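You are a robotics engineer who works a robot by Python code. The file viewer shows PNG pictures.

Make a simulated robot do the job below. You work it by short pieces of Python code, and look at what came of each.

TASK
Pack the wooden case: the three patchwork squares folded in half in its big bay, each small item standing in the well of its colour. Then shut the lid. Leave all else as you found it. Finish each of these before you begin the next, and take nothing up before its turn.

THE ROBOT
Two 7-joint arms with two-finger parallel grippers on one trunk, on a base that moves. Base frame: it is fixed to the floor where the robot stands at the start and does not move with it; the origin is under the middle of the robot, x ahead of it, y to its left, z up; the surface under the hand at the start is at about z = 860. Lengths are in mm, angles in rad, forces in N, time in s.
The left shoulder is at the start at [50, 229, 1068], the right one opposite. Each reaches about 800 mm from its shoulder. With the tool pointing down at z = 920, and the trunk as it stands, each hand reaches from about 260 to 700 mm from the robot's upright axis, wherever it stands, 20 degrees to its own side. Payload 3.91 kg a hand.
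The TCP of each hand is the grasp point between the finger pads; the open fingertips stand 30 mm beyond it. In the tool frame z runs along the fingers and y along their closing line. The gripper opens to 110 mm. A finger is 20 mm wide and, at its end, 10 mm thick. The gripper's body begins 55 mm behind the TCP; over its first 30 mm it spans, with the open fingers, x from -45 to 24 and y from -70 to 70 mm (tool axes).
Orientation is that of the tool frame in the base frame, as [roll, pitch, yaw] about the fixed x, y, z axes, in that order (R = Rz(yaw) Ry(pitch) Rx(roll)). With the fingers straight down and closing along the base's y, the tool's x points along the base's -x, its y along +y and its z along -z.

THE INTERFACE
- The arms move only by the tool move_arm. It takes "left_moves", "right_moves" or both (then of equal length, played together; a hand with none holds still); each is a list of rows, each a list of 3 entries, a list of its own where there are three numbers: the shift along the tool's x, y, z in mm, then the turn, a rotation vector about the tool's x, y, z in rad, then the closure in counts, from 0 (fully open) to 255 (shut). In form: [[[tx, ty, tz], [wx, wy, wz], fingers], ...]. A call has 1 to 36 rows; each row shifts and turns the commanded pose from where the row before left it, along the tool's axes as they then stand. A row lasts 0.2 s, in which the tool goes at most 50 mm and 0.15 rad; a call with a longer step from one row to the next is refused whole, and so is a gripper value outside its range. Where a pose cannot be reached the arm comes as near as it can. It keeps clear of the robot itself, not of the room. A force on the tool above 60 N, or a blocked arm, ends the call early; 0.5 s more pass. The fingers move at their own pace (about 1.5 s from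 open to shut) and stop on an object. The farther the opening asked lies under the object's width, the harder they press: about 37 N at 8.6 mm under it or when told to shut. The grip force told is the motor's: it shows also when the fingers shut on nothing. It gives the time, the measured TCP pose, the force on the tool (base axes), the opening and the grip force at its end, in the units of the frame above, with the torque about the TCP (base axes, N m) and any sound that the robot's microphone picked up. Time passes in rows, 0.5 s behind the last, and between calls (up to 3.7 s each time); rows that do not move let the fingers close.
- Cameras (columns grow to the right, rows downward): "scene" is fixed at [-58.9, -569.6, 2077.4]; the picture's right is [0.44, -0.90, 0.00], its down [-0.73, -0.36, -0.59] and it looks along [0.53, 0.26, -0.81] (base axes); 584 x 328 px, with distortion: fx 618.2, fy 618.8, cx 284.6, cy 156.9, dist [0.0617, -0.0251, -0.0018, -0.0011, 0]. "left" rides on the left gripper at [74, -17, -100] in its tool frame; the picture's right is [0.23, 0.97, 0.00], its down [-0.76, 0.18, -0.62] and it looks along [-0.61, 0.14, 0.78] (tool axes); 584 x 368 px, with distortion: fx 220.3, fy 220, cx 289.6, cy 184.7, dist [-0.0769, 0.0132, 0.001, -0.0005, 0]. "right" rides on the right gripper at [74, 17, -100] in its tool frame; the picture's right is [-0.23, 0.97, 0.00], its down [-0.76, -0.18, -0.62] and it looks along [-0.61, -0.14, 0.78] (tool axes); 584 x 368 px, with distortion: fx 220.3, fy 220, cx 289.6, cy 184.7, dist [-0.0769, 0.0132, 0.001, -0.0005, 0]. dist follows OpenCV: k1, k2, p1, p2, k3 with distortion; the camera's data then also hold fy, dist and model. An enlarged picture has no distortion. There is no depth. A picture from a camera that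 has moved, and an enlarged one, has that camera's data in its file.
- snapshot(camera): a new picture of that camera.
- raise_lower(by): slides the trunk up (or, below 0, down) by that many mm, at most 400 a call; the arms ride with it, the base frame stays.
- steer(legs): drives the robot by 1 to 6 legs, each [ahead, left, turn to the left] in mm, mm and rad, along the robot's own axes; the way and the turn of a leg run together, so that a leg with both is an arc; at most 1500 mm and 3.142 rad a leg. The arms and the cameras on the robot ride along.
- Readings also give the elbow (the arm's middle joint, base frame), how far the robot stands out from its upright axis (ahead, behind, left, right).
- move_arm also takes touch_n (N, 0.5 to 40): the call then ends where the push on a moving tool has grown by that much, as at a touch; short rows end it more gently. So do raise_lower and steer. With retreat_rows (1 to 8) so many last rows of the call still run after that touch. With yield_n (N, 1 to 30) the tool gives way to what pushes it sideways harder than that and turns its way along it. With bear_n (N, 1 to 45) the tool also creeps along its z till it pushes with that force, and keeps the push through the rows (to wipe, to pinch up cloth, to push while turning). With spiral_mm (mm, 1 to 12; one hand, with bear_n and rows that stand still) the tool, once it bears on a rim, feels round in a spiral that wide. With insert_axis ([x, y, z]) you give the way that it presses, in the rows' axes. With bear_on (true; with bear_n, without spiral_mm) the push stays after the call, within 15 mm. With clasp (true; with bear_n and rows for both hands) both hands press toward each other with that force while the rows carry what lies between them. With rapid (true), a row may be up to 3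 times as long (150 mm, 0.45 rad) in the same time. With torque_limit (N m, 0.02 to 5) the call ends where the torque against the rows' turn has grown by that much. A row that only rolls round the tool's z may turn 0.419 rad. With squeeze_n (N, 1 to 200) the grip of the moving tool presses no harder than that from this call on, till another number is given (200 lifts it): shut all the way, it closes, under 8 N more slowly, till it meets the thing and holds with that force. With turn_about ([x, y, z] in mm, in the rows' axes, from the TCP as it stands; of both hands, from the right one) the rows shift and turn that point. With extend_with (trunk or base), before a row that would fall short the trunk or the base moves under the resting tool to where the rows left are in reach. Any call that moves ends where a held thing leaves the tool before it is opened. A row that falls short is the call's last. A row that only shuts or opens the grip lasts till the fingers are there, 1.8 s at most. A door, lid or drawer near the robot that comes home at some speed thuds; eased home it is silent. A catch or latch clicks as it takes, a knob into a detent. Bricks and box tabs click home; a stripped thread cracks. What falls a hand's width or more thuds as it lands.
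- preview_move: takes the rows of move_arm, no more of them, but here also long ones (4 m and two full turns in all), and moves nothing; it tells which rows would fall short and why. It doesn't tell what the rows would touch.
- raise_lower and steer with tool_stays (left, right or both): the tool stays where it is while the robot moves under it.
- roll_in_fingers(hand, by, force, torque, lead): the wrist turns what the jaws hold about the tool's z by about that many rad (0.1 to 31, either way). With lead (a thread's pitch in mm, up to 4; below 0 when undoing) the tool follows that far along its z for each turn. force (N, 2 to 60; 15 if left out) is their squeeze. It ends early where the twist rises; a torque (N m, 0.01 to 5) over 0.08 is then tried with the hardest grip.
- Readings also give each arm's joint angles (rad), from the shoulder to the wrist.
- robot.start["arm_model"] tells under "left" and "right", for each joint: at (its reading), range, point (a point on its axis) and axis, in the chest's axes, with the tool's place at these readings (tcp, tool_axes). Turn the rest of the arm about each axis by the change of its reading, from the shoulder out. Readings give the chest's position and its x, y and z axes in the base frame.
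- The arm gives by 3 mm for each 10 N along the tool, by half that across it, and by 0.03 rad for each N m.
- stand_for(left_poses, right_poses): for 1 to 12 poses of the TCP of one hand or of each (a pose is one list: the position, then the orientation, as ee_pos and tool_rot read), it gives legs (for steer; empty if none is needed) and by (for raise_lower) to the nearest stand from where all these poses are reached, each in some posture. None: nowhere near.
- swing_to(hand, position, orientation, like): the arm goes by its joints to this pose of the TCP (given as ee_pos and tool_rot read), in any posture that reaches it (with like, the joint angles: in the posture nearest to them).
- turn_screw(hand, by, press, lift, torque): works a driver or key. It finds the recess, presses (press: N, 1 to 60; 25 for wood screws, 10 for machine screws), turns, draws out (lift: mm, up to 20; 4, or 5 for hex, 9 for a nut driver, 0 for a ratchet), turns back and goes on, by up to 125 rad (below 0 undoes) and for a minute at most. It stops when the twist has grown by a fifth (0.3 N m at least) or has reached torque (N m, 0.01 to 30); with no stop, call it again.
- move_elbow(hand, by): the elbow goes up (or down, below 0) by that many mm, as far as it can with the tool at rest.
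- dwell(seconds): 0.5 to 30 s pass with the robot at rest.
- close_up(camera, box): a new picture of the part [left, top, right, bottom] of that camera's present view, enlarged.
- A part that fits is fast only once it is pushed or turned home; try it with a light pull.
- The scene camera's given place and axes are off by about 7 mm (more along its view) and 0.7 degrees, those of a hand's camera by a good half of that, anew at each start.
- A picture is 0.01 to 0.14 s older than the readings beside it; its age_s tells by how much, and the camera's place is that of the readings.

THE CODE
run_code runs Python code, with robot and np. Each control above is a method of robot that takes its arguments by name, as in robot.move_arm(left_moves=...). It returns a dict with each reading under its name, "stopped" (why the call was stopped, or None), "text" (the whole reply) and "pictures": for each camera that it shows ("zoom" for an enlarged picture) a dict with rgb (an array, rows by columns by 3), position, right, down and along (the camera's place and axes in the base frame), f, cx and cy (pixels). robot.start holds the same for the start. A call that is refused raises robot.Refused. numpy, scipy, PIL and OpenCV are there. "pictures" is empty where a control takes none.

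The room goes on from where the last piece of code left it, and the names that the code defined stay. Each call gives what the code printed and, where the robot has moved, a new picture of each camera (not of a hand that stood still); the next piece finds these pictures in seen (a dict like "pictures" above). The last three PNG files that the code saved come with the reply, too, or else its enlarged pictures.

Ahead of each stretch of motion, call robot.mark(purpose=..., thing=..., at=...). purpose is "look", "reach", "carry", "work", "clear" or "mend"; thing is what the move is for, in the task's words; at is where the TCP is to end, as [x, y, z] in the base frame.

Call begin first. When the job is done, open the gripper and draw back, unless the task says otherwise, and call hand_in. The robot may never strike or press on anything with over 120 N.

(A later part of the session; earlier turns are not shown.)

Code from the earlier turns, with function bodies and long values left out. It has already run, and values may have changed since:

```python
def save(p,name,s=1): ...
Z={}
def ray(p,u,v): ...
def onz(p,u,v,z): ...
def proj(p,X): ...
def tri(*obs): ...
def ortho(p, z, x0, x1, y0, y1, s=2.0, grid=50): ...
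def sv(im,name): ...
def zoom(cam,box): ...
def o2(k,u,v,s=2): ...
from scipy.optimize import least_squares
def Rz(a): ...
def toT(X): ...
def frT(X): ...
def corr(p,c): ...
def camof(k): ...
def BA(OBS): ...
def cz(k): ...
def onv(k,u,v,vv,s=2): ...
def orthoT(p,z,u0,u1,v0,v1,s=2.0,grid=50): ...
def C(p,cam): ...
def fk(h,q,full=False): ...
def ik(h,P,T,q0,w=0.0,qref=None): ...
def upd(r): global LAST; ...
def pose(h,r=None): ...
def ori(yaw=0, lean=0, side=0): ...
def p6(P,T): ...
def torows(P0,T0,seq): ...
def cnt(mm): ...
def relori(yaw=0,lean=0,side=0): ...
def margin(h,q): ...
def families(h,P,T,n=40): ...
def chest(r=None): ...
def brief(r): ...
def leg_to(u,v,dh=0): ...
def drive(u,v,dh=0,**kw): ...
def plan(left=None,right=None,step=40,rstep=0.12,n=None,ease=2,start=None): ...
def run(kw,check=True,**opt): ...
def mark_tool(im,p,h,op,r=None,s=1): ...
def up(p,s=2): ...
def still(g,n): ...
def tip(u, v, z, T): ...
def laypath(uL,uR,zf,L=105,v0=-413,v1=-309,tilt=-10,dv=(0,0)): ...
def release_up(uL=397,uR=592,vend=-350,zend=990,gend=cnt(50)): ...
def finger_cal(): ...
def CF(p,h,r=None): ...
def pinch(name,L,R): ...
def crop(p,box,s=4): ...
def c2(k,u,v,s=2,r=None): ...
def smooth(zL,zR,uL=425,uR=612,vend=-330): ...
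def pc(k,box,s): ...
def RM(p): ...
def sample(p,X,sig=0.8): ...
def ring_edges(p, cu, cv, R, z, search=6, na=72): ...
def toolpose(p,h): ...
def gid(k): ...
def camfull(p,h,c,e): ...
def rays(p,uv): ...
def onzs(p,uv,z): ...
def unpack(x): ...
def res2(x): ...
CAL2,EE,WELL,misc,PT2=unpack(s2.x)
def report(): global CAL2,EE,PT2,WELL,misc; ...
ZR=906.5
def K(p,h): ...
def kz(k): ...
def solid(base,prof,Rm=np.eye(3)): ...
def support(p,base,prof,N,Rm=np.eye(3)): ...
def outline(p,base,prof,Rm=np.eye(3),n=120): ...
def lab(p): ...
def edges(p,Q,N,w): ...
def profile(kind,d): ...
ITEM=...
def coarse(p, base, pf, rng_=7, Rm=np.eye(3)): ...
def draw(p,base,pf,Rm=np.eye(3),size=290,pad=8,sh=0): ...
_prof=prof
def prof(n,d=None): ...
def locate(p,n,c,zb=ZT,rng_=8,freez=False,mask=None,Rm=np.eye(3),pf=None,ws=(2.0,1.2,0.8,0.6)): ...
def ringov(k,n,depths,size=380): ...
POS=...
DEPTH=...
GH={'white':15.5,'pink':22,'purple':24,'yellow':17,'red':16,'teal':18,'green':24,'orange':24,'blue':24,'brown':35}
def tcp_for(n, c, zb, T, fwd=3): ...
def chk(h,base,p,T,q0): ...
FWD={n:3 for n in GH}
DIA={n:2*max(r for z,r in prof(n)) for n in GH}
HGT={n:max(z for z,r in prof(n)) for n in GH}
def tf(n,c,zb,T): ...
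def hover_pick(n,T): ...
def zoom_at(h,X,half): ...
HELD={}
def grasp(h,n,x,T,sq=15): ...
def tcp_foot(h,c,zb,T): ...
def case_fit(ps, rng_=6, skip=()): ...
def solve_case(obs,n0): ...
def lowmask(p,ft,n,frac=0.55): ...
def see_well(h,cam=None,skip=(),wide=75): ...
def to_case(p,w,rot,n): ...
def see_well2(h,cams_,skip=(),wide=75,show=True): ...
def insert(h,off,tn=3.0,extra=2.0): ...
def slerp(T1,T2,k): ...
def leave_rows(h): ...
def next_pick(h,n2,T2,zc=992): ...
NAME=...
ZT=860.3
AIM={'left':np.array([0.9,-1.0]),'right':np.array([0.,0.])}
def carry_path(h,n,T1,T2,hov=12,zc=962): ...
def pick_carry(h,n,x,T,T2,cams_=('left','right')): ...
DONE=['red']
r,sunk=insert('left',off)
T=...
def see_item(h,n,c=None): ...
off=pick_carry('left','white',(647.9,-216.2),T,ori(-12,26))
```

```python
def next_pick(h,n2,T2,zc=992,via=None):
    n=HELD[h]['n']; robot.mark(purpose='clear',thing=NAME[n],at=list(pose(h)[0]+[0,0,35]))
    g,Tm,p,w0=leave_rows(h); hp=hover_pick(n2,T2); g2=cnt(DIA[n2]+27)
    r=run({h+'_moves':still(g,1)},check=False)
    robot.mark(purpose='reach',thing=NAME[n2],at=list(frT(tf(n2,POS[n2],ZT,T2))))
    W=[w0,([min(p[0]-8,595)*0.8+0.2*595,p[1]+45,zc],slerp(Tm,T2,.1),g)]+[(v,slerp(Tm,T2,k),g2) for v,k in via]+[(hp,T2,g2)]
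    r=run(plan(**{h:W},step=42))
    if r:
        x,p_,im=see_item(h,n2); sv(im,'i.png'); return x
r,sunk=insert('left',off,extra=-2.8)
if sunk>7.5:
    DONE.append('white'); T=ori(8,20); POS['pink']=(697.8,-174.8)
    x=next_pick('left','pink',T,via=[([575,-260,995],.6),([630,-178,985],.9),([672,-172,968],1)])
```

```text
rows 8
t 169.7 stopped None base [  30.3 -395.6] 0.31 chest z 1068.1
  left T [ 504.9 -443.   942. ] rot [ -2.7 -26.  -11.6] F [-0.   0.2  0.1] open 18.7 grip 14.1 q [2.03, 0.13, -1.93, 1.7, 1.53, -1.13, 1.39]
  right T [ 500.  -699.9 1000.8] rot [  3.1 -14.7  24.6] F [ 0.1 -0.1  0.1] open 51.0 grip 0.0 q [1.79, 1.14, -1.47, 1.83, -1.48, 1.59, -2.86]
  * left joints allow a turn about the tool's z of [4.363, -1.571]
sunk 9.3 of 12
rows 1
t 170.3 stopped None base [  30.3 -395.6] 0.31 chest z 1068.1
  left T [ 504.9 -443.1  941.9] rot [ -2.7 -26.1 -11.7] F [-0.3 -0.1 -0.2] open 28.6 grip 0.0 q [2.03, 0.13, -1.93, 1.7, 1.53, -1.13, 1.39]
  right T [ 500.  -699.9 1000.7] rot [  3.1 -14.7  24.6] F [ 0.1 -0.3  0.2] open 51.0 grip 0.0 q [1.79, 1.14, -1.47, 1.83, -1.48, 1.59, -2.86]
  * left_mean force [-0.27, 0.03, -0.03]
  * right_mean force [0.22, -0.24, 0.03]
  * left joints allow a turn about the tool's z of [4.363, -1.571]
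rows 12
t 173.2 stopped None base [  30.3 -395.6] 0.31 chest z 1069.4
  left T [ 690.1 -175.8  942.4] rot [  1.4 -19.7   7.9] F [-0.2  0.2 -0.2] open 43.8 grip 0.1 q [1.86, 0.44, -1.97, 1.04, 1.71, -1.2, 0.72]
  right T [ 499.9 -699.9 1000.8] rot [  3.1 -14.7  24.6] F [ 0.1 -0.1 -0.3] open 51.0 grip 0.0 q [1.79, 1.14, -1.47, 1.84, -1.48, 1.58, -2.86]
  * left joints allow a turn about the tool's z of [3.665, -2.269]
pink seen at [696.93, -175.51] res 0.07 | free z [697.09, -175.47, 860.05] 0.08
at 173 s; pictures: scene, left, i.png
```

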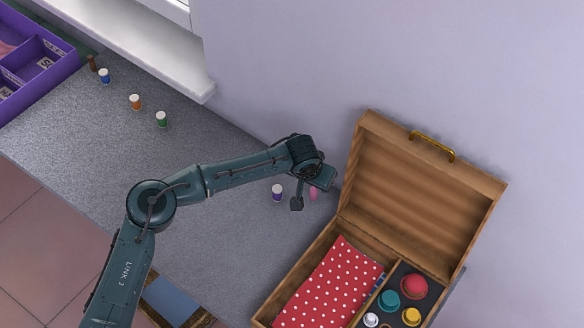

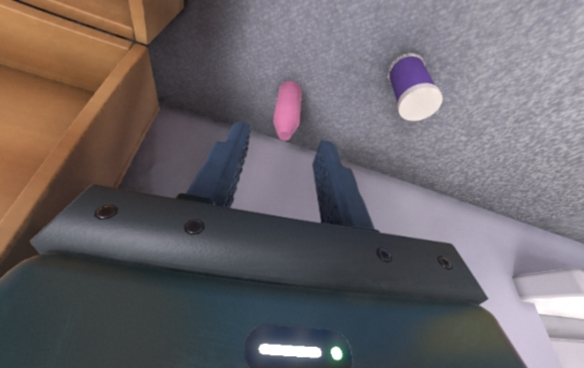

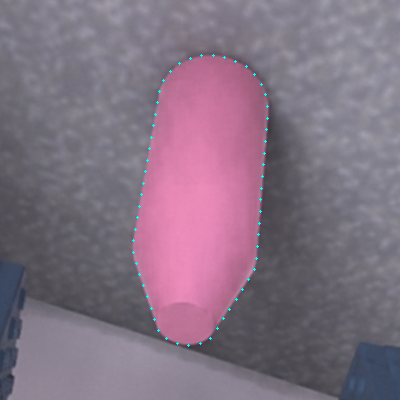

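```python
GH['pink']=23
def carry_path(h,n,T1,T2,hov=12,zc=962):
    c=toT(pose(h)[0]+pose(h)[1]@HELD[h]['foot']); w=WELL[n][:2]+AIM[h]
    sh=8 if (c[0]>660 and c[1]<-130) else min(70,0.3*(c[1]+300))
    W=[((c[0]-4,c[1]),ZT+44,0.0),((min(c[0]-45,612),c[1]-sh),zc-10,.15),((min((610+w[0])/2,600),-335),zc,.7),((w[0]-4,w[1]+12),zc-8,.97),(w,ZR+hov,1)]
    return [(tcp_foot(h,c_,z,slerp(T1,T2,k)),slerp(T1,T2,k),255) for c_,z,k in W]
AIM['left']=np.array([0.0,-0.8])
off=pick_carry('left','pink',(697.0,-175.5),T,ori(-12,20))
```

```text
rows 4
t 174.3 stopped None base [  30.3 -395.6] 0.31 chest z 1069.4
  left T [ 690.4 -177.2  911.8] rot [  1.6 -20.    7.8] F [-0.2 -0.  -0.3] open 31.7 grip 0.1 q [1.81, 0.44, -1.98, 1.06, 1.67, -1.15, 0.75]
  right T [ 500.1 -700.  1000.7] rot [  3.1 -14.7  24.6] F [-0.  -0.3  0.1] open 51.0 grip 0.1 q [1.79, 1.14, -1.47, 1.84, -1.48, 1.58, -2.86]
  * left joints allow a turn about the tool's z of [3.665, -2.269]
rows 1
t 175.5 stopped None base [  30.3 -395.6] 0.31 chest z 1069.4
  left T [ 690.5 -177.   911.6] rot [  1.6 -19.9   7.9] F [-0.2 -0.  -0.1] open 16.9 grip 12.7 q [1.81, 0.44, -1.98, 1.06, 1.67, -1.15, 0.75]
  right T [ 500.1 -700.  1000.7] rot [  3.1 -14.7  24.6] F [ 0.3 -0.1 -0.3] open 51.0 grip 0.0 q [1.79, 1.14, -1.47, 1.84, -1.48, 1.58, -2.86]
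  * left_mean force [-0.21, 0.15, -0.12]
  * right_mean force [0.15, -0.21, -0.13]
  * left joints allow a turn about the tool's z of [3.665, -2.269]
foot in tool [11.3  0.4 50.5]
rows 15
t 179.0 stopped None base [  30.3 -395.6] 0.31 chest z 1069.1
  left T [ 505.8 -510.4  970.1] rot [ -2.  -20.  -11.8] F [-0.2  0.2 -0.2] open 16.9 grip 13.5 q [2.03, -0.09, -1.86, 1.38, 1.75, -1.24, 1.23]
  right T [ 500.  -699.9 1000.7] rot [  3.1 -14.6  24.6] F [ 0.2 -0.3 -0.4] open 51.0 grip 0.1 q [1.79, 1.14, -1.47, 1.83, -1.48, 1.58, -2.86]
  * left joints allow a turn about the tool's z of [4.189, -1.745]
left [('brown', 72), ('pink', 54), ('blue', 72), ('green', 72), ('brown', 72), ('pink', 55)] 
  well [511.61, -512.98, 906.5] rot [0.1, -0.05, -0.01] res 0.07 | off from well [1.04, 0.92, 12.31] res 0.07
right [('brown', 49), ('pink', 49), ('blue', 72), ('green', 72), ('brown', 47), ('pink', 50)] 
  well [508.78, -513.74, 904.74] rot [-0.1, 0.4, 0.25] res 0.07 | off from well [1.01, 1.27, 12.31] res 0.07
both: off from well [0.84, 0.94, 12.58] res 0.05
at 179 s; pictures: scene, left, i.png
```

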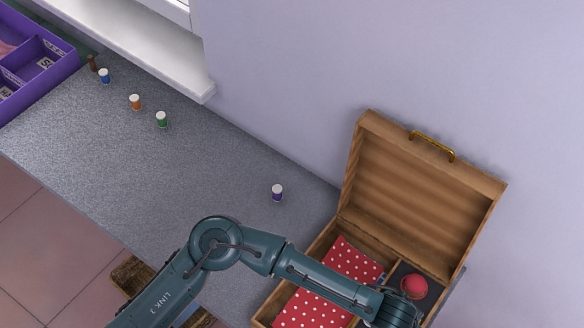

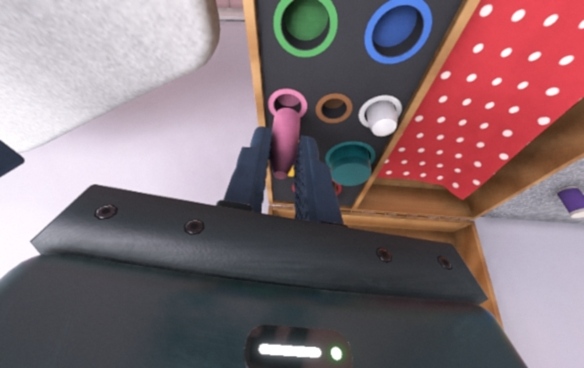

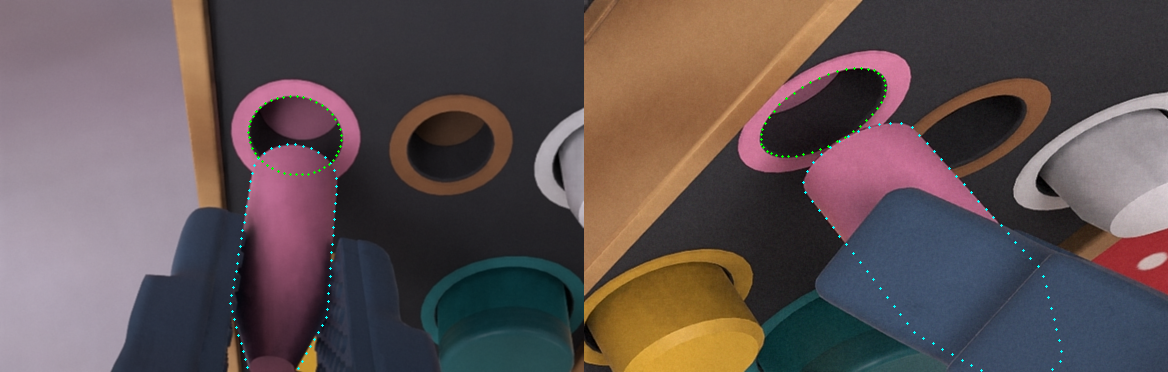

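```python
DEPTH['pink']=12
r,sunk=insert('left',off)
if sunk>10:
    DONE.append('pink'); T=ori(0,15); POS['purple']=(646.8,-109)
    x=next_pick('left','purple',T,via=[([570,-260,995],.6),([622,-130,972],.95)])
```

```text
rows 9
t 181.5 stopped stopped in row 9 (left hand): the force on the tool changed by as much as was asked; the commanded pose now lies on the row's line, as far along as the tool got base [  30.3 -395.6] 0.31 chest z 1069.1
  left T [ 504.8 -511.3  946.2] rot [ -2.  -20.  -11.8] F [-0.7  0.3  0. ] open 16.9 grip 13.9 q [1.99, -0.1, -1.88, 1.4, 1.71, -1.2, 1.26]
  right T [ 500.  -700.  1000.7] rot [  3.1 -14.6  24.6] F [ 0.1 -0.4 -0.1] open 51.0 grip 0.0 q [1.79, 1.14, -1.47, 1.83, -1.48, 1.58, -2.86]
  * left joints allow a turn about the tool's z of [4.189, -1.745]
  * stopped in row 9 (left hand) the force on the tool changed by as much as was asked; the commanded pose now lies on the row's line, as far along as the tool got
sunk 11.3 of 12
rows 1
t 182.1 stopped None base [  30.3 -395.6] 0.31 chest z 1069.1
  left T [ 504.9 -511.3  946.1] rot [ -2.  -20.  -11.8] F [-0.3  0.  -0.1] open 27.1 grip 0.1 q [1.99, -0.1, -1.88, 1.4, 1.71, -1.2, 1.26]
  right T [ 500.1 -700.  1000.7] rot [  3.1 -14.7  24.6] F [ 0.2 -0.3 -0.1] open 51.0 grip 0.1 q [1.79, 1.14, -1.47, 1.83, -1.48, 1.58, -2.86]
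  * left_mean force [-0.41, 0.21, 0.01]
  * right_mean force [0.14, -0.36, -0.15]
  * left joints allow a turn about the tool's z of [4.189, -1.745]
rows 14
t 185.4 stopped None base [  30.3 -395.6] 0.31 chest z 1068.3
  left T [ 643.4 -109.5  935.6] rot [ -0.1 -14.8  -0.4] F [-0.3  0.1  0. ] open 50.6 grip 0.1 q [1.9, 0.68, -1.97, 1.23, 1.75, -1.25, 0.5]
  right T [ 500.1 -700.  1000.8] rot [  3.1 -14.7  24.6] F [ 0.3 -0.3 -0.3] open 51.0 grip 0.1 q [1.79, 1.14, -1.47, 1.83, -1.48, 1.59, -2.86]
  * left joints allow a turn about the tool's z of [3.491, -2.443]
purple seen at [646.53, -107.98] res 0.12 | free z [647.88, -107.79, 857.74] 0.09
at 185 s; pictures: scene, left, i.png
```

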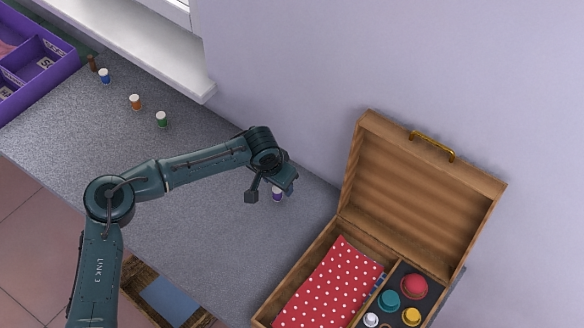

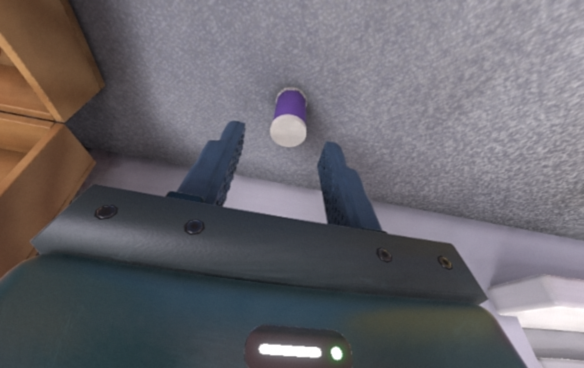

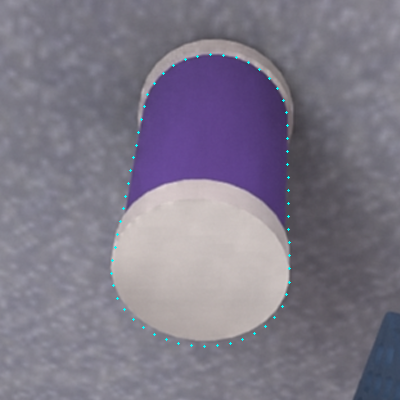

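```python
p=zoom_at('left',[646.5,-108,ZT+20],34); y=np.array([646.5,-108,11.8,39.5])
def endmask(p,ft,H,lim=0.3):
    a=proj(p,frT(ft)); b=proj(p,frT(np.array(ft)+[0,0,H])); d=(b-a)/np.linalg.norm(b-a)
    return lambda Q,N:np.abs(N@d)>lim
for w in (5,3,2.5):
    pf=[(0,y[2]),(y[3],y[2])]; B=frT([y[0],y[1],ZT]); Q,N=outline(p,B,pf,n=200); k=endmask(p,[y[0],y[1],ZT],y[3],0.15)(Q,N); E,N=edges(p,Q[k],N[k],w)
    s=least_squares(lambda y:(E*N).sum(1)-support(p,frT([y[0],y[1],ZT]),[(0,y[2]),(y[3],y[2])],N),y,loss='cauchy',f_scale=0.6); y=s.x
print(y.round(2).tolist(),np.median(np.abs(s.fun)))
sv(draw(p,frT([y[0],y[1],ZT]),[(0,y[2]),(y[3],y[2])],size=600),'i.png')
```

```text
[646.69, -108.01, 11.9, 38.55] 0.1653194739816115
at 185 s; pictures: i.png
```

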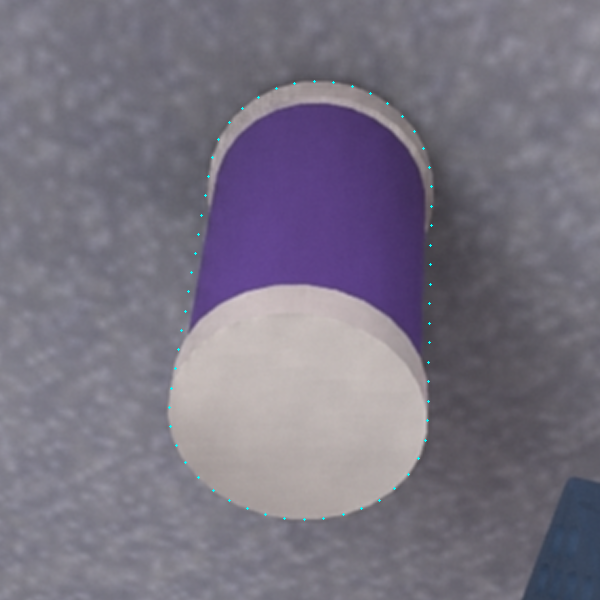

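```python
SPOOLS=('purple','green','orange','blue')
def prof(n,d=None):
    if ITEM[n][0]=='spool': return [(0,11.9),(38.6,11.9)]
    return _prof(n,d)
for n in SPOOLS: DIA[n]=23.8; HGT[n]=38.6; DEPTH[n]=13; GH[n]=23
def lowmask(p,ft,n,frac=0.55):
    a=proj(p,frT(ft)); b=proj(p,frT(ft+[0,0,HGT[n]])); L=np.linalg.norm(b-a); d=(b-a)/L
    if n in SPOOLS: return lambda Q,N:(N@d<-0.12)|(N@d>0.8)
    return lambda Q,N:((Q-a)@d<L*frac)|(N@d>0.8)
def see_item(h,n,c=None):
    c=POS[n] if c is None else c
    p=zoom_at(h,[c[0],c[1],ZT+HGT[n]/2],max(HGT[n],DIA[n])/2+14); ws=(2.0,1.2,0.8,0.6); m=None; rg=7
    if n in SPOOLS:
        c=locate(p,n,c,zb=ZT,rng_=7,pf=[(3,11),(35.5,11.9),(38.6,11.9)])[0]; m=endmask(p,c,HGT[n],0.15); ws=(0.7,0.5); rg=0
    x,e=locate(p,n,c,zb=ZT,rng_=rg,mask=m,ws=ws); xf,ef=locate(p,n,x,zb=ZT,rng_=0,freez=True,ws=(0.7,0.5),mask=m)
    print(n,'seen at',x[:2].round(2).tolist(),'res',round(e,2),'| free z',xf.round(2).tolist(),round(ef,2))
    return x,p,draw(p,frT(x),prof(n),size=400)
AIM['left']=np.array([-0.8,-1.0])
off=pick_carry('left','purple',(646.7,-108.0),T,ori(-10,15))
```

```text
rows 3
t 186.3 stopped None base [  30.3 -395.6] 0.31 chest z 1068.3
  left T [ 642.2 -107.4  912.6] rot [  0.1 -15.1   0.5] F [-0.1  0.2 -0.2] open 39.6 grip 0.0 q [1.86, 0.69, -1.98, 1.26, 1.72, -1.2, 0.54]
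  right T [ 500.  -699.9 1000.7] rot [  3.1 -14.7  24.6] F [-0.   0.1 -0.3] open 51.0 grip 0.0 q [1.79, 1.14, -1.47, 1.83, -1.48, 1.59, -2.86]
  * left joints allow a turn about the tool's z of [3.491, -2.443]
rows 1
t 187.6 stopped None base [  30.3 -395.6] 0.31 chest z 1068.3
  left T [ 641.4 -108.   912.5] rot [  0.  -15.1   0.4] F [-0.2  0.3  0.2] open 22.9 grip 14.4 q [1.86, 0.69, -1.98, 1.26, 1.71, -1.2, 0.55]
  right T [ 500.1 -700.  1000.7] rot [  3.1 -14.7  24.6] F [ 0.1 -0.2 -0.4] open 51.0 grip 0.0 q [1.79, 1.14, -1.47, 1.83, -1.48, 1.59, -2.86]
  * left_mean force [-0.28, 0.27, 0.19]
  * right_mean force [0.09, -0.16, -0.18]
  * left joints allow a turn about the tool's z of [3.491, -2.443]
foot in tool [ 8.5 -0.1 51.8]
rows 16
t 191.3 stopped None base [  30.3 -395.6] 0.31 chest z 1069.5
  left T [ 398.6 -502.4  971.1] rot [ -1.3 -15.3  -9.9] F [-0.4  0.  -0.2] open 22.9 grip 14.8 q [2.13, -0.06, -1.79, 1.7, 1.84, -1.26, 1.52]
  right T [ 500.  -699.9 1000.8] rot [  3.1 -14.7  24.6] F [-0.2 -0.2 -0.1] open 51.0 grip 0.0 q [1.79, 1.14, -1.47, 1.84, -1.48, 1.58, -2.86]
  * left joints allow a turn about the tool's z of [4.538, -2.094]
left [('brown', 24), ('blue', 45), ('green', 25), ('orange', 72), ('purple', 48), ('blue', 32), ('orange', 40), ('purple', 49)] 
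  well [403.86, -503.85, 906.38] rot [0.3, 0.03, -0.06] res 0.07 | off from well [0.17, 0.31, 12.54] res 0.04
right [('brown', 44), ('blue', 72), ('green', 72), ('purple', 31), ('blue', 72), ('green', 72), ('purple', 32)] 
  well [401.65, -505.41, 905.41] rot [-0.03, 0.53, 0.23] res 0.08 | off from well [-0.08, 0.32, 12.54] res 0.02
both: off from well [0.03, 0.26, 12.63] res 0.07
at 191 s; pictures: scene, left, i.png
```

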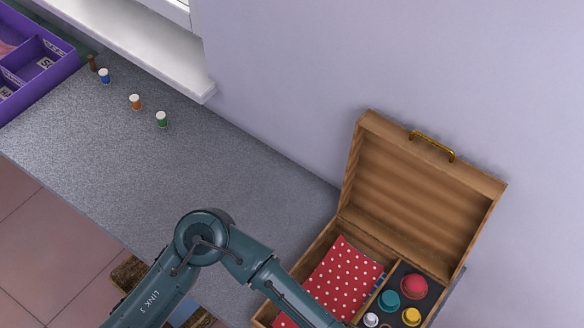

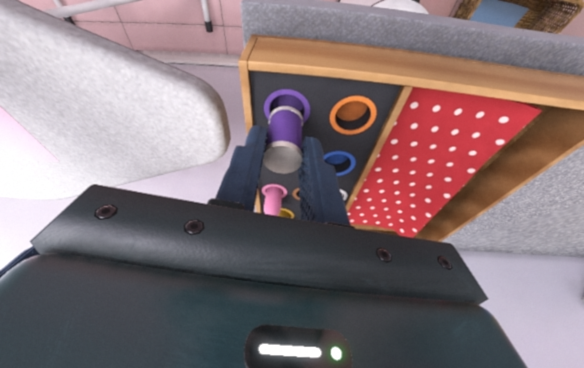

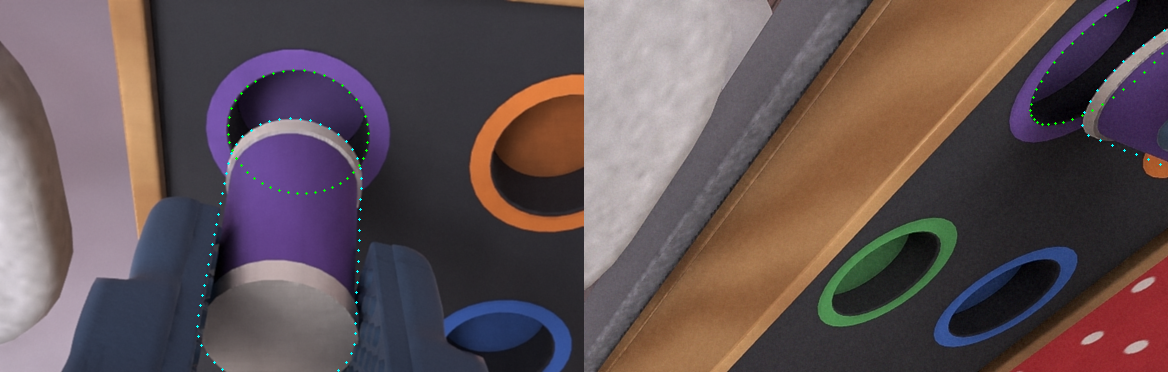

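```python
r,sunk=insert('left',off)
if sunk>10.5:
    DONE.append('purple'); h='left'
    robot.mark(purpose='clear',thing='purple spool',at=list(pose(h)[0]+[0,0,35]))
    g,Tm,p,w0=leave_rows(h); r=run({h+'_moves':still(g,1)},check=False)
    TL=ori(0,20); TR=ori(0,15); g2=cnt(23.8+27); Pr,Tr=pose('right'); pr=toT(Pr)
    robot.mark(purpose='reach',thing='blue spool and green spool',at=list(frT(tf('blue',POS['blue'],ZT,TL))))
    kw=plan(left=[w0,([410,-460,995],slerp(Tm,TL,.15),g),([595,-198,995],TL,g2)],right=[(pr,Tr,g2),(pr+[5,10,0],slerp(Tr,TR,.05),g2),([592,-414,1000],TR,g2)],step=42)
    r=run(kw)
    if r and not r['stopped']:
        Z['r50']=zoom('right',[120,0,300,190])
        r=drive(30,262)
```

```text
rows 9
t 193.7 stopped stopped in row 9 (left hand): the force on the tool changed by as much as was asked; the commanded pose now lies on the row's line, as far along as the tool got base [  30.3 -395.6] 0.31 chest z 1068.4
  left T [ 398.3 -502.9  947. ] rot [ -1.2 -15.3  -9.9] F [-0.4  0.1  0.7] open 22.9 grip 14.0 q [2.1, -0.07, -1.83, 1.72, 1.79, -1.22, 1.55]
  right T [ 500.  -700.  1000.9] rot [  3.1 -14.7  24.6] F [ 0.1 -0.4 -0.2] open 51.0 grip 0.0 q [1.79, 1.14, -1.47, 1.83, -1.48, 1.59, -2.86]
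  * left joints allow a turn about the tool's z of [4.538, -1.92]
  * stopped in row 9 (left hand) the force on the tool changed by as much as was asked; the commanded pose now lies on the row's line, as far along as the tool got
sunk 11.5 of 13
rows 1
t 194.3 stopped None base [  30.3 -395.6] 0.31 chest z 1068.5
  left T [ 398.4 -502.8  947. ] rot [ -1.2 -15.3  -9.9] F [-0.3  0.3 -0.3] open 33.0 grip 0.0 q [2.1, -0.07, -1.83, 1.72, 1.79, -1.22, 1.55]
  right T [ 500.  -699.9 1000.8] rot [  3.1 -14.7  24.6] F [ 0.3 -0.  -0.1] open 51.0 grip 0.0 q [1.79, 1.14, -1.47, 1.83, -1.48, 1.59, -2.86]
  * left_mean force [-0.42, 0.05, 0.07]
  * right_mean force [0.17, -0.31, -0.12]
  * left joints allow a turn about the tool's z of [4.538, -1.92]
rows 13
t 197.4 stopped None base [  30.3 -395.6] 0.31 chest z 1068.8
  left T [ 596.7 -197.   993.1] rot [ -0.4 -19.6  -0.3] F [-0.5  0.3 -0.4] open 51.5 grip 0.1 q [2.07, 0.65, -1.97, 1.54, 1.71, -1.26, 0.84]
  right T [ 592.  -413.6  999.9] rot [ -0.3 -14.8   0. ] F [-0.2 -0.1 -0.1] open 51.0 grip 0.1 q [1.8, 0.19, -1.54, 1.23, -1.61, 1.59, -2.1]
  * left joints allow a turn about the tool's z of [3.84, -2.094]
  * right joints allow a turn about the tool's z of [5.061, -0.873]
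t 203.7 stopped None base [ 25.6 273.9] 0.88 chest z 1068.8
  left T [588.8 477.9 993.7] rot [ -0.2 -19.7   0.4] F [-0.2  0.1 -0.2] open 51.5 grip 0.0 q [2.07, 0.65, -1.97, 1.54, 1.71, -1.26, 0.84]
  right T [586.3 262.1 999.8] rot [ -0.1 -14.9   0.7] F [ 0.5 -0.1  0. ] open 51.0 grip 0.0 q [1.8, 0.19, -1.54, 1.24, -1.61, 1.58, -2.09]
at 204 s; pictures: scene, right, left, 346_zoom.png
```

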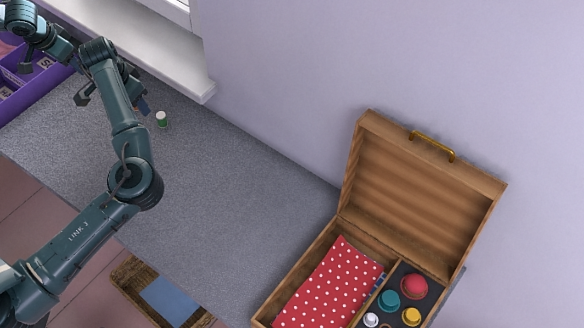

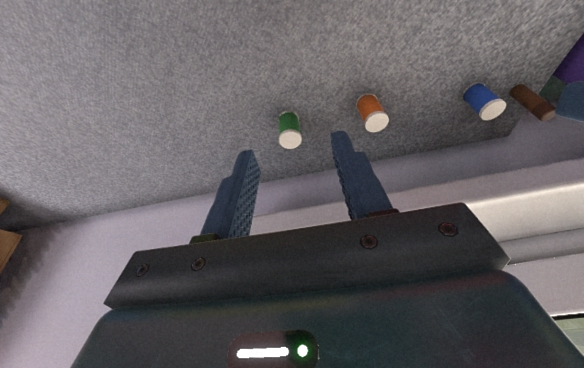

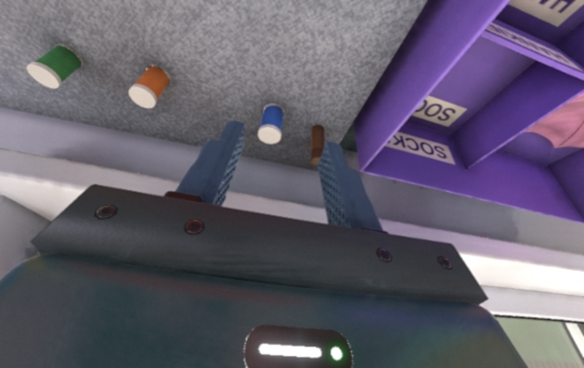

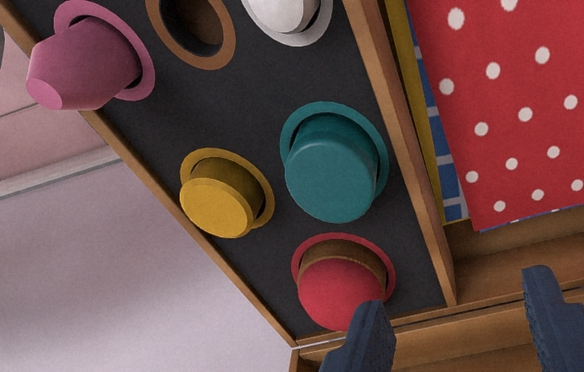

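```python
ZTH={'left':860.3,'right':858.9}
ZT=ZTH['left']; xl,pl,iml=see_item('left','blue'); xb,pb,imb=see_item('left','brown')
ZT=ZTH['right']; xr,pr_,imr=see_item('right','green'); xo,po,imo=see_item('right','orange')
ZT=ZTH['left']
sv(np.hstack([iml,imr,imo]),'i.png')
Z['l50']=zoom('left',[290,60,450,190]); save(Z['l50'],'l50.png',2)
sv(orthoT(K(seen['left'],'left'),860.3,560,780,430,640,s=4,grid=20),'o.png')
```

```text
blue seen at [661.28, 469.76] res 0.12 | free z [660.37, 469.71, 861.35] 0.02
brown seen at [671.06, 526.28] res 0.15 | free z [672.11, 526.59, 859.15] 0.12
green seen at [645.84, 252.78] res 0.12 | free z [645.01, 252.92, 859.98] 0.02
orange seen at [645.84, 344.33] res 0.15 | free z [644.88, 343.92, 860.19] 0.02
at 204 s; pictures: i.png, l50.png, o.png
```

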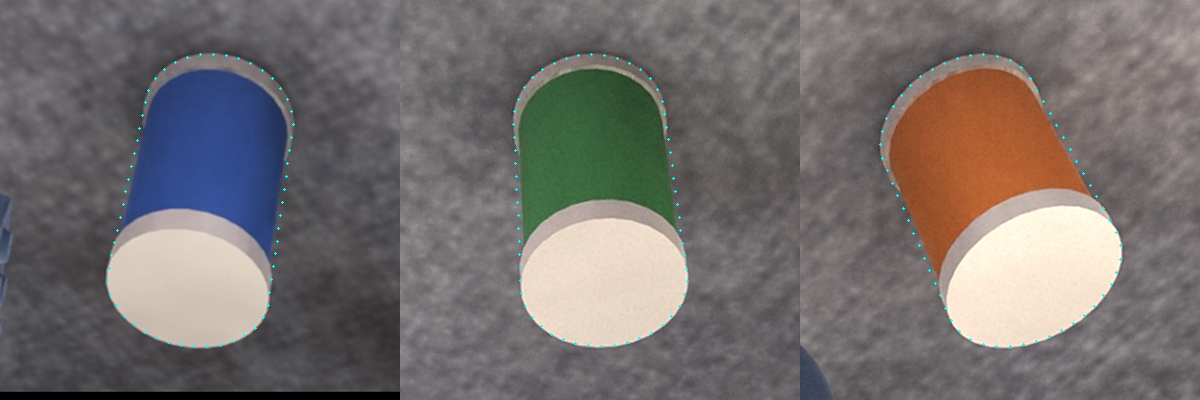

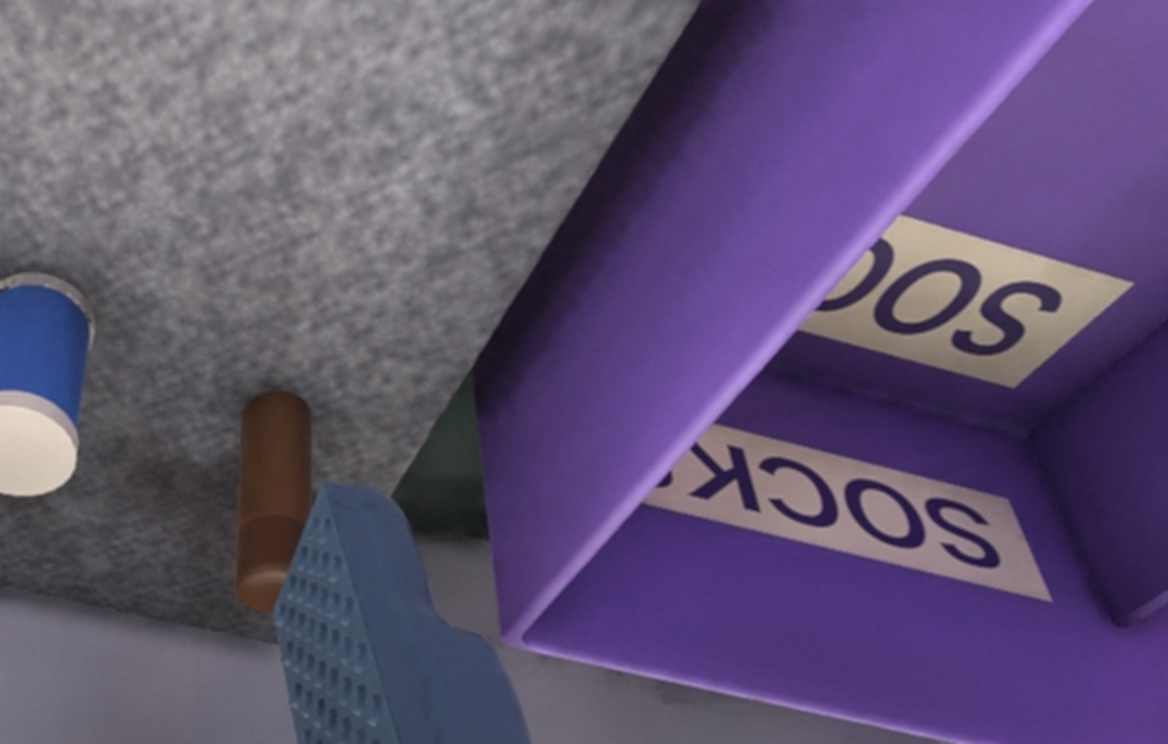

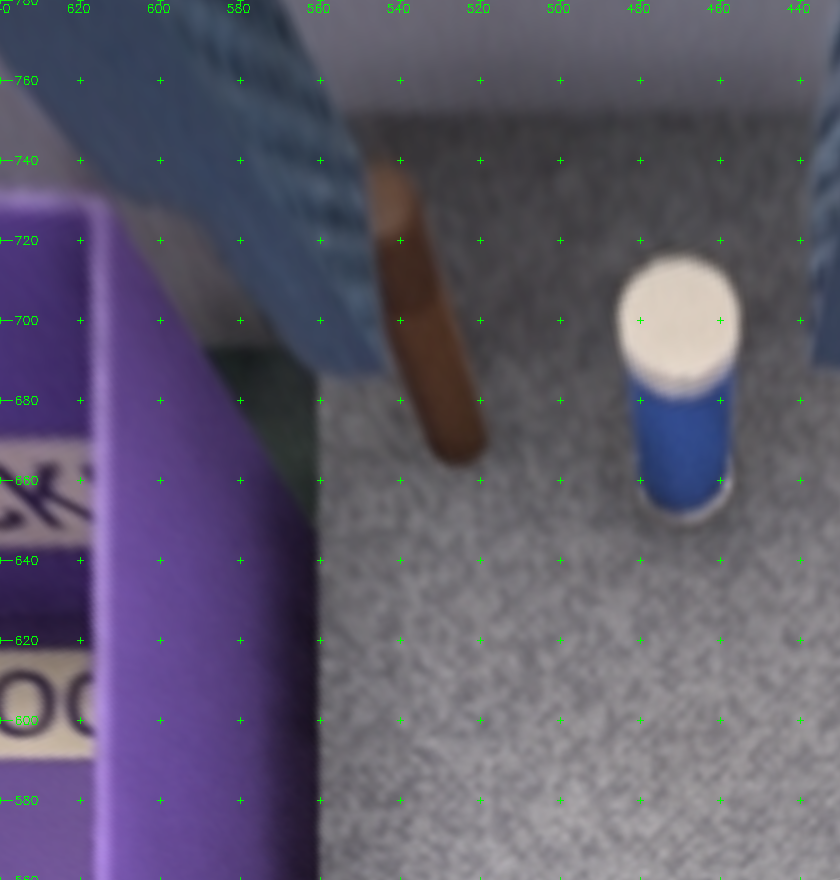

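```python
X,e=tri((kz('r41'),400,289),(kz('l50'),511.5/2,642/2)); print('box corner',toT(X),e)
def grasp2(A,op=16):
    # A: hand -> (name, place, orientation)
    W={}
    for h,(n,c,T) in A.items():
        o=op[h] if isinstance(op,dict) else op
        W[h]=[(tf(n,c,ZTH[h]+HGT[n]-GH[n]+14,T)+[-3,0,0],T,cnt(DIA[n]+o+5)),(tf(n,c,ZTH[h],T),T,cnt(DIA[n]+o))]
    r=run(plan(**W,step=20))
    if r is None or r['stopped']: return False
    r=run({h+'_moves':still(255,1) for h in A},check=False,squeeze_n=15); ok=True
    for h,(n,c,T) in A.items():
        P,Tm=pose(h); ft=Tm.T@(frT([c[0],c[1],ZTH[h]])-P); print(h,'foot in tool',ft); ft[1]=0
        HELD[h]=dict(n=n,foot=ft,R=Tm.T,T=T); ok&=abs(r[h+'_opening']-DIA[n])<3
    return ok
ok=grasp2({'left':('blue',(660.6,469.7),TL),'right':('green',(645.2,252.9),TR)})
if ok:
    robot.mark(purpose='carry',thing='green spool and blue spool to their wells',at=list(frT(tcp_foot('right',WELL['green'],ZR-12,TR))))
    vb=274; TL2=ori(-22,20)
    kw=plan(left=[(tcp_foot('left',(656,469),ZT+45,TL),TL,255),(tcp_foot('left',(590,455),962,TL),slerp(TL,TL2,.4),255),([470,vb+130,1012],TL2,255)],
            right=[(tcp_foot('right',(641,252),ZT+45,TR),TR,255),(tcp_foot('right',(580,225),962,TR),TR,255),(tcp_foot('right',(459,vb-105),966,TR),TR,255)],step=38)
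    r=run(kw)
```

```text
box corner [665.8 575.5 915. ] [0.3 0.3]
rows 8
t 205.8 stopped None base [ 25.7 274. ] 0.88 chest z 1068.4
  left T [653.9 470.  911.4] rot [  0.1 -19.9  -0.1] F [-0.1 -0.1 -0.1] open 41.4 grip 0.0 q [1.85, 0.49, -2.0, 1.25, 1.67, -1.12, 0.73]
  right T [640.7 253.4 911.1] rot [ -0.1 -14.9  -0.2] F [ 0.3  0.1 -0.3] open 40.7 grip 0.2 q [1.64, 0.12, -1.61, 1.0, -1.7, 1.42, -2.23]
  * left joints allow a turn about the tool's z of [3.665, -2.269]
  * right joints allow a turn about the tool's z of [5.236, -0.698]
rows 1
t 207.3 stopped None base [ 25.7 274. ] 0.88 chest z 1068.4
  left T [653.9 470.  911.4] rot [  0.1 -19.9  -0.1] F [-0.   0.1 -0.1] open 22.9 grip 13.2 q [1.85, 0.49, -2.0, 1.25, 1.67, -1.12, 0.73]
  right T [640.6 253.2 911. ] rot [ -0.1 -14.9  -0.2] F [ 0.2 -0.3  0.1] open 23.1 grip 12.6 q [1.64, 0.12, -1.61, 1.01, -1.7, 1.42, -2.23]
  * left_mean force [-0.12, 0.11, -0.21]
  * right_mean force [0.24, -0.22, -0.11]
  * left joints allow a turn about the tool's z of [3.665, -2.269]
  * right joints allow a turn about the tool's z of [5.236, -0.698]
left foot in tool [11.1 -0.4 50.3]
right foot in tool [ 8.9 -0.2 51.5]
rows 10
t 209.8 stopped None base [ 25.7 274. ] 0.88 chest z 1069.6
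  left T [ 468.8  403.6 1011.7] rot [ -3.9 -20.  -21.5] F [-0.1  0.1 -0.3] open 22.9 grip 13.6 q [2.17, 0.72, -1.87, 2.0, 1.76, -1.25, 0.85]
  right T [ 454.   168.1 1018.2] rot [  0.2 -15.1   0.3] F [ 0.4 -0.1 -0.3] open 23.1 grip 12.8 q [1.86, 0.64, -1.46, 1.97, -1.51, 1.68, -1.8]
  * left joints allow a turn about the tool's z of [3.84, -2.443]
  * right joints allow a turn about the tool's z of [4.712, -1.222]
at 210 s; pictures: scene, right, left
```

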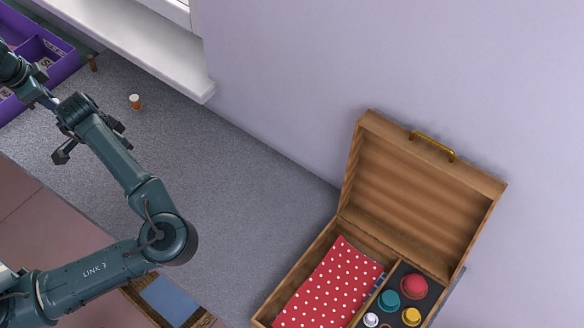

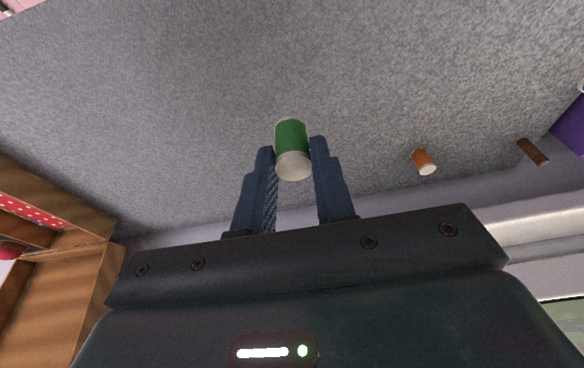

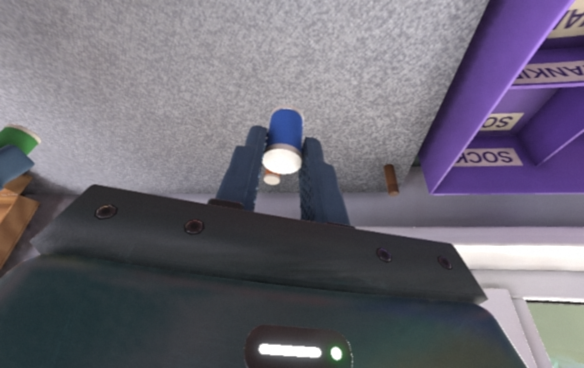

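```python
def find_well(h,n):
    pw=zoom_at(h,[max(WELL[n][0],440),-478,ZR],80); obs=case_fit([pw],skip=DONE,rng_=9); w,rot,e=solve_case(obs,n)
    print(h,'sees',[(o[1],len(o[2])) for o in obs],w.round(2).tolist(),rot.round(2).tolist(),round(e,2)); return w
def refresh():
    return brief(robot.dwell(seconds=0.5))
r=drive(33,-398)
w=find_well('right','green')
c=toT(pose('right')[0]+pose('right')[1]@HELD['right']['foot'])
if np.abs(w-np.r_[WELL['green'][:2],ZR]).max()<9:
    r=run(plan(right=[(tcp_foot('right',w[:2]*0.9+c[:2]*0.1,950,TR),TR,255),(tcp_foot('right',w,w[2]+12,TR),TR,255)],step=22))
    off=see_well2('right',['right','left'],skip=DONE)
```

```text
t 216.1 stopped None base [  32.3 -395.2] -0.04 chest z 1069.4
  left T [ 477.2 -274.8 1011.9] rot [ -4.1 -20.  -22.4] F [-0.3  0.2 -0.6] open 22.9 grip 13.0 q [2.17, 0.72, -1.87, 2.0, 1.76, -1.26, 0.85]
  right T [ 458.5 -510.  1018.1] rot [  0.1 -15.1  -0.8] F [ 0.  -0.1  0. ] open 23.1 grip 13.0 q [1.86, 0.64, -1.46, 1.96, -1.51, 1.68, -1.8]
right sees [('brown', 72), ('blue', 72), ('green', 72)] [455.97, -503.06, 904.41] [0.04, 0.2, 0.21] 0.04
rows 5
t 217.4 stopped None base [  32.3 -395.4] -0.04 chest z 1069.4
  left T [ 477.2 -275.1 1011.9] rot [ -4.1 -20.  -22.4] F [-0.4 -0.2 -0.4] open 22.9 grip 13.7 q [2.17, 0.72, -1.87, 2.0, 1.76, -1.26, 0.85]
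  right T [ 451.2 -503.4  968.6] rot [  0.2 -15.1   0.1] F [ 0.3 -0.4 -0.3] open 23.1 grip 13.5 q [1.77, 0.64, -1.51, 2.04, -1.61, 1.61, -1.75]
  * right joints allow a turn about the tool's z of [4.712, -1.222]
right [('brown', 24), ('blue', 72), ('green', 52), ('orange', 56), ('brown', 24), ('blue', 30), ('green', 52)] 
  well [455.82, -503.24, 903.24] rot [-0.13, 0.08, 0.25] res 0.07 | off from well [1.01, -0.32, 13.28] res 0.04
left [('brown', 59), ('blue', 72), ('green', 63), ('orange', 44), ('blue', 53), ('green', 62)] 
  well [458.73, -502.87, 905.6] rot [0.05, 0.1, 0.06] res 0.08 | off from well [0.65, -2.1, 13.28] res 0.13
both: off from well [0.11, -0.19, 14.58] res 0.04
at 217 s; pictures: scene, right, left, i.png
```

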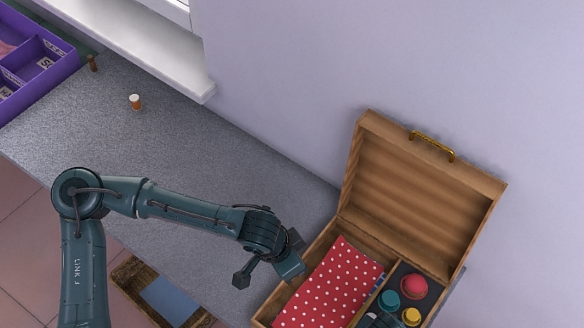

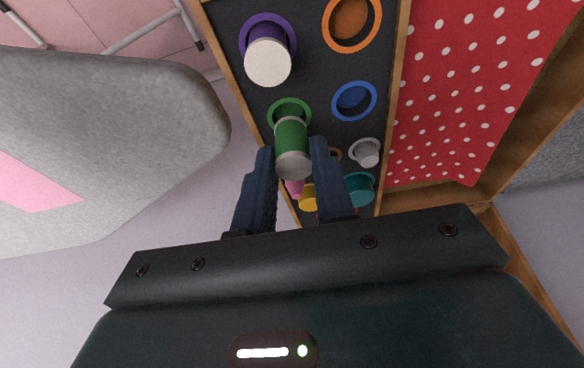

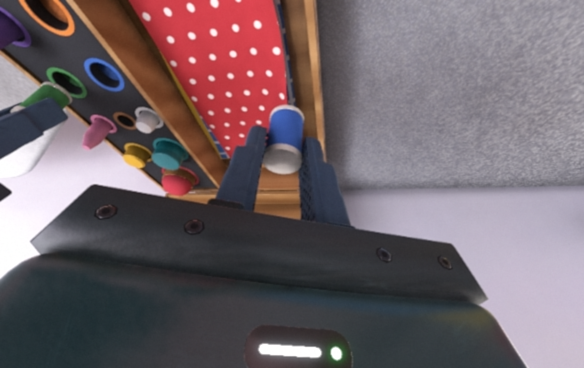

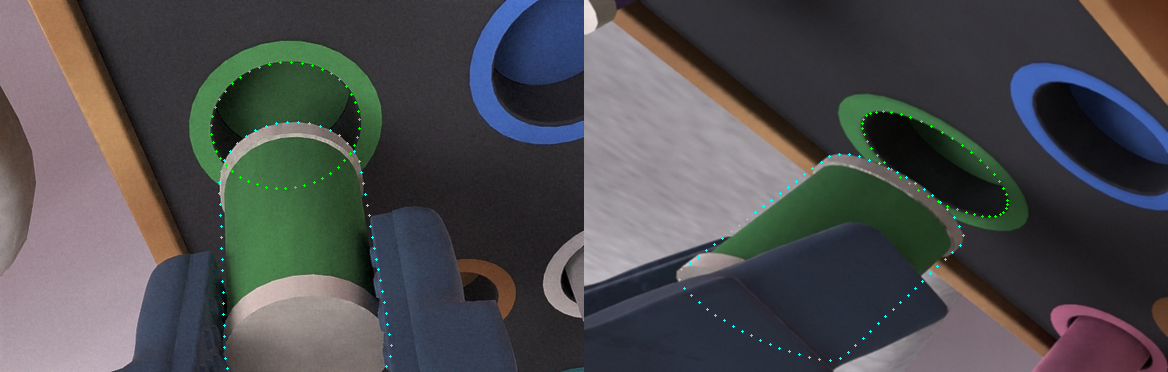

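```python
for n in SPOOLS: DEPTH[n]=12
def swap(nL,T2,wl,hov=12):
    h='right'; robot.mark(purpose='clear',thing=NAME[HELD[h]['n']],at=list(frT([490,-680,1000])))
    g,Tm,p,w0=leave_rows(h); r=run({h+'_moves':still(g,1)},check=False)
    robot.mark(purpose='carry',thing=NAME[nL]+' to the '+nL+' well',at=list(frT(tcp_foot('left',wl,ZR-12,T2))))
    Pl,Tl=pose('left'); pl=toT(Pl); Tp=ori(20,15); g2=cnt(50)
    kw=plan(right=[w0,(p+[8,-45,0]+[0,0,1000-p[2]],slerp(Tm,Tp,.2),g),([485,-668,1000],slerp(Tm,Tp,.9),g2),([490,-680,1000],Tp,g2)],
            left=[(pl,Tl,255),(pl+[0,-25,0],slerp(Tl,T2,.1),255),(tcp_foot('left',(wl[0],wl[1]+8),953,T2),T2,255),(tcp_foot('left',wl,ZR+hov,T2),T2,255)],step=36)
    return run(kw)
r,sunk=insert('right',off)
if sunk>10:
    DONE.append('green')
    r=swap('blue',ori(-10,20),(458.2,-453.0))
    if r: off=see_well2('left',['left','right'],skip=DONE)
```

```text
rows 9
t 219.8 stopped stopped in row 9 (right hand): the force on the tool changed by as much as was asked; the commanded pose now lies on the row's line, as far along as the tool got base [  32.3 -395.4] -0.04 chest z 1069.4
  left T [ 477.  -275.1 1011.9] rot [ -4.1 -20.  -22.4] F [-0.3 -0.2 -0.5] open 22.9 grip 13.0 q [2.17, 0.72, -1.87, 2.0, 1.76, -1.26, 0.85]
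  right T [ 451.3 -503.6  944. ] rot [  0.2 -15.1   0.1] F [-0.  -0.3  0.4] open 23.1 grip 12.4 q [1.72, 0.65, -1.54, 2.06, -1.66, 1.57, -1.73]
  * right joints allow a turn about the tool's z of [4.712, -1.222]
  * stopped in row 9 (right hand) the force on the tool changed by as much as was asked; the commanded pose now lies on the row's line, as far along as the tool got
sunk 10.0 of 12
rows 1
t 220.4 stopped None base [  32.3 -395.4] -0.04 chest z 1069.4
  left T [ 477.1 -275.1 1012. ] rot [ -4.1 -20.  -22.4] F [-0.3 -0.2 -0.1] open 22.9 grip 13.6 q [2.17, 0.72, -1.87, 2.0, 1.76, -1.26, 0.85]
  right T [ 451.3 -503.6  943.9] rot [  0.2 -15.1   0.1] F [ 0.3 -0.1  0. ] open 33.0 grip 0.0 q [1.72, 0.65, -1.54, 2.06, -1.66, 1.57, -1.73]
  * left_mean force [-0.38, -0.01, -0.36]
  * right_mean force [0.14, -0.27, 0.14]
  * right joints allow a turn about the tool's z of [4.712, -1.222]
rows 10
t 222.9 stopped None base [  32.3 -395.4] -0.04 chest z 1069.3
  left T [ 450.7 -452.1  968.9] rot [ -1.6 -20.2  -9.9] F [ 0.2  0.  -0.4] open 22.9 grip 13.5 q [2.12, 0.11, -1.87, 1.78, 1.72, -1.21, 1.45]
  right T [ 489.8 -679.1 1000.8] rot [  2.6 -14.9  19.6] F [ 0.1 -0.3  0.1] open 48.4 grip 0.0 q [1.76, 1.1, -1.43, 1.9, -1.5, 1.6, -2.68]
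  * left joints allow a turn about the tool's z of [4.363, -1.571]
  * right joints allow a turn about the tool's z of [5.585, -0.175]
left [('blue', 48), ('orange', 72), ('blue', 53)] 
  well [457.76, -454.13, 906.4] rot [0.04, -0.08, 0.06] res 0.05 | off from well [0.64, 0.5, 11.44] res 0.04
right [('brown', 50), ('blue', 33), ('blue', 35)] 
  well [454.87, -454.79, 904.82] rot [0.0, 0.37, -0.12] res 0.08 | off from well [0.49, 1.23, 11.44] res 0.04
both: off from well [0.29, 0.53, 11.94] res 0.04
at 223 s; pictures: scene, right, left, i.png
```

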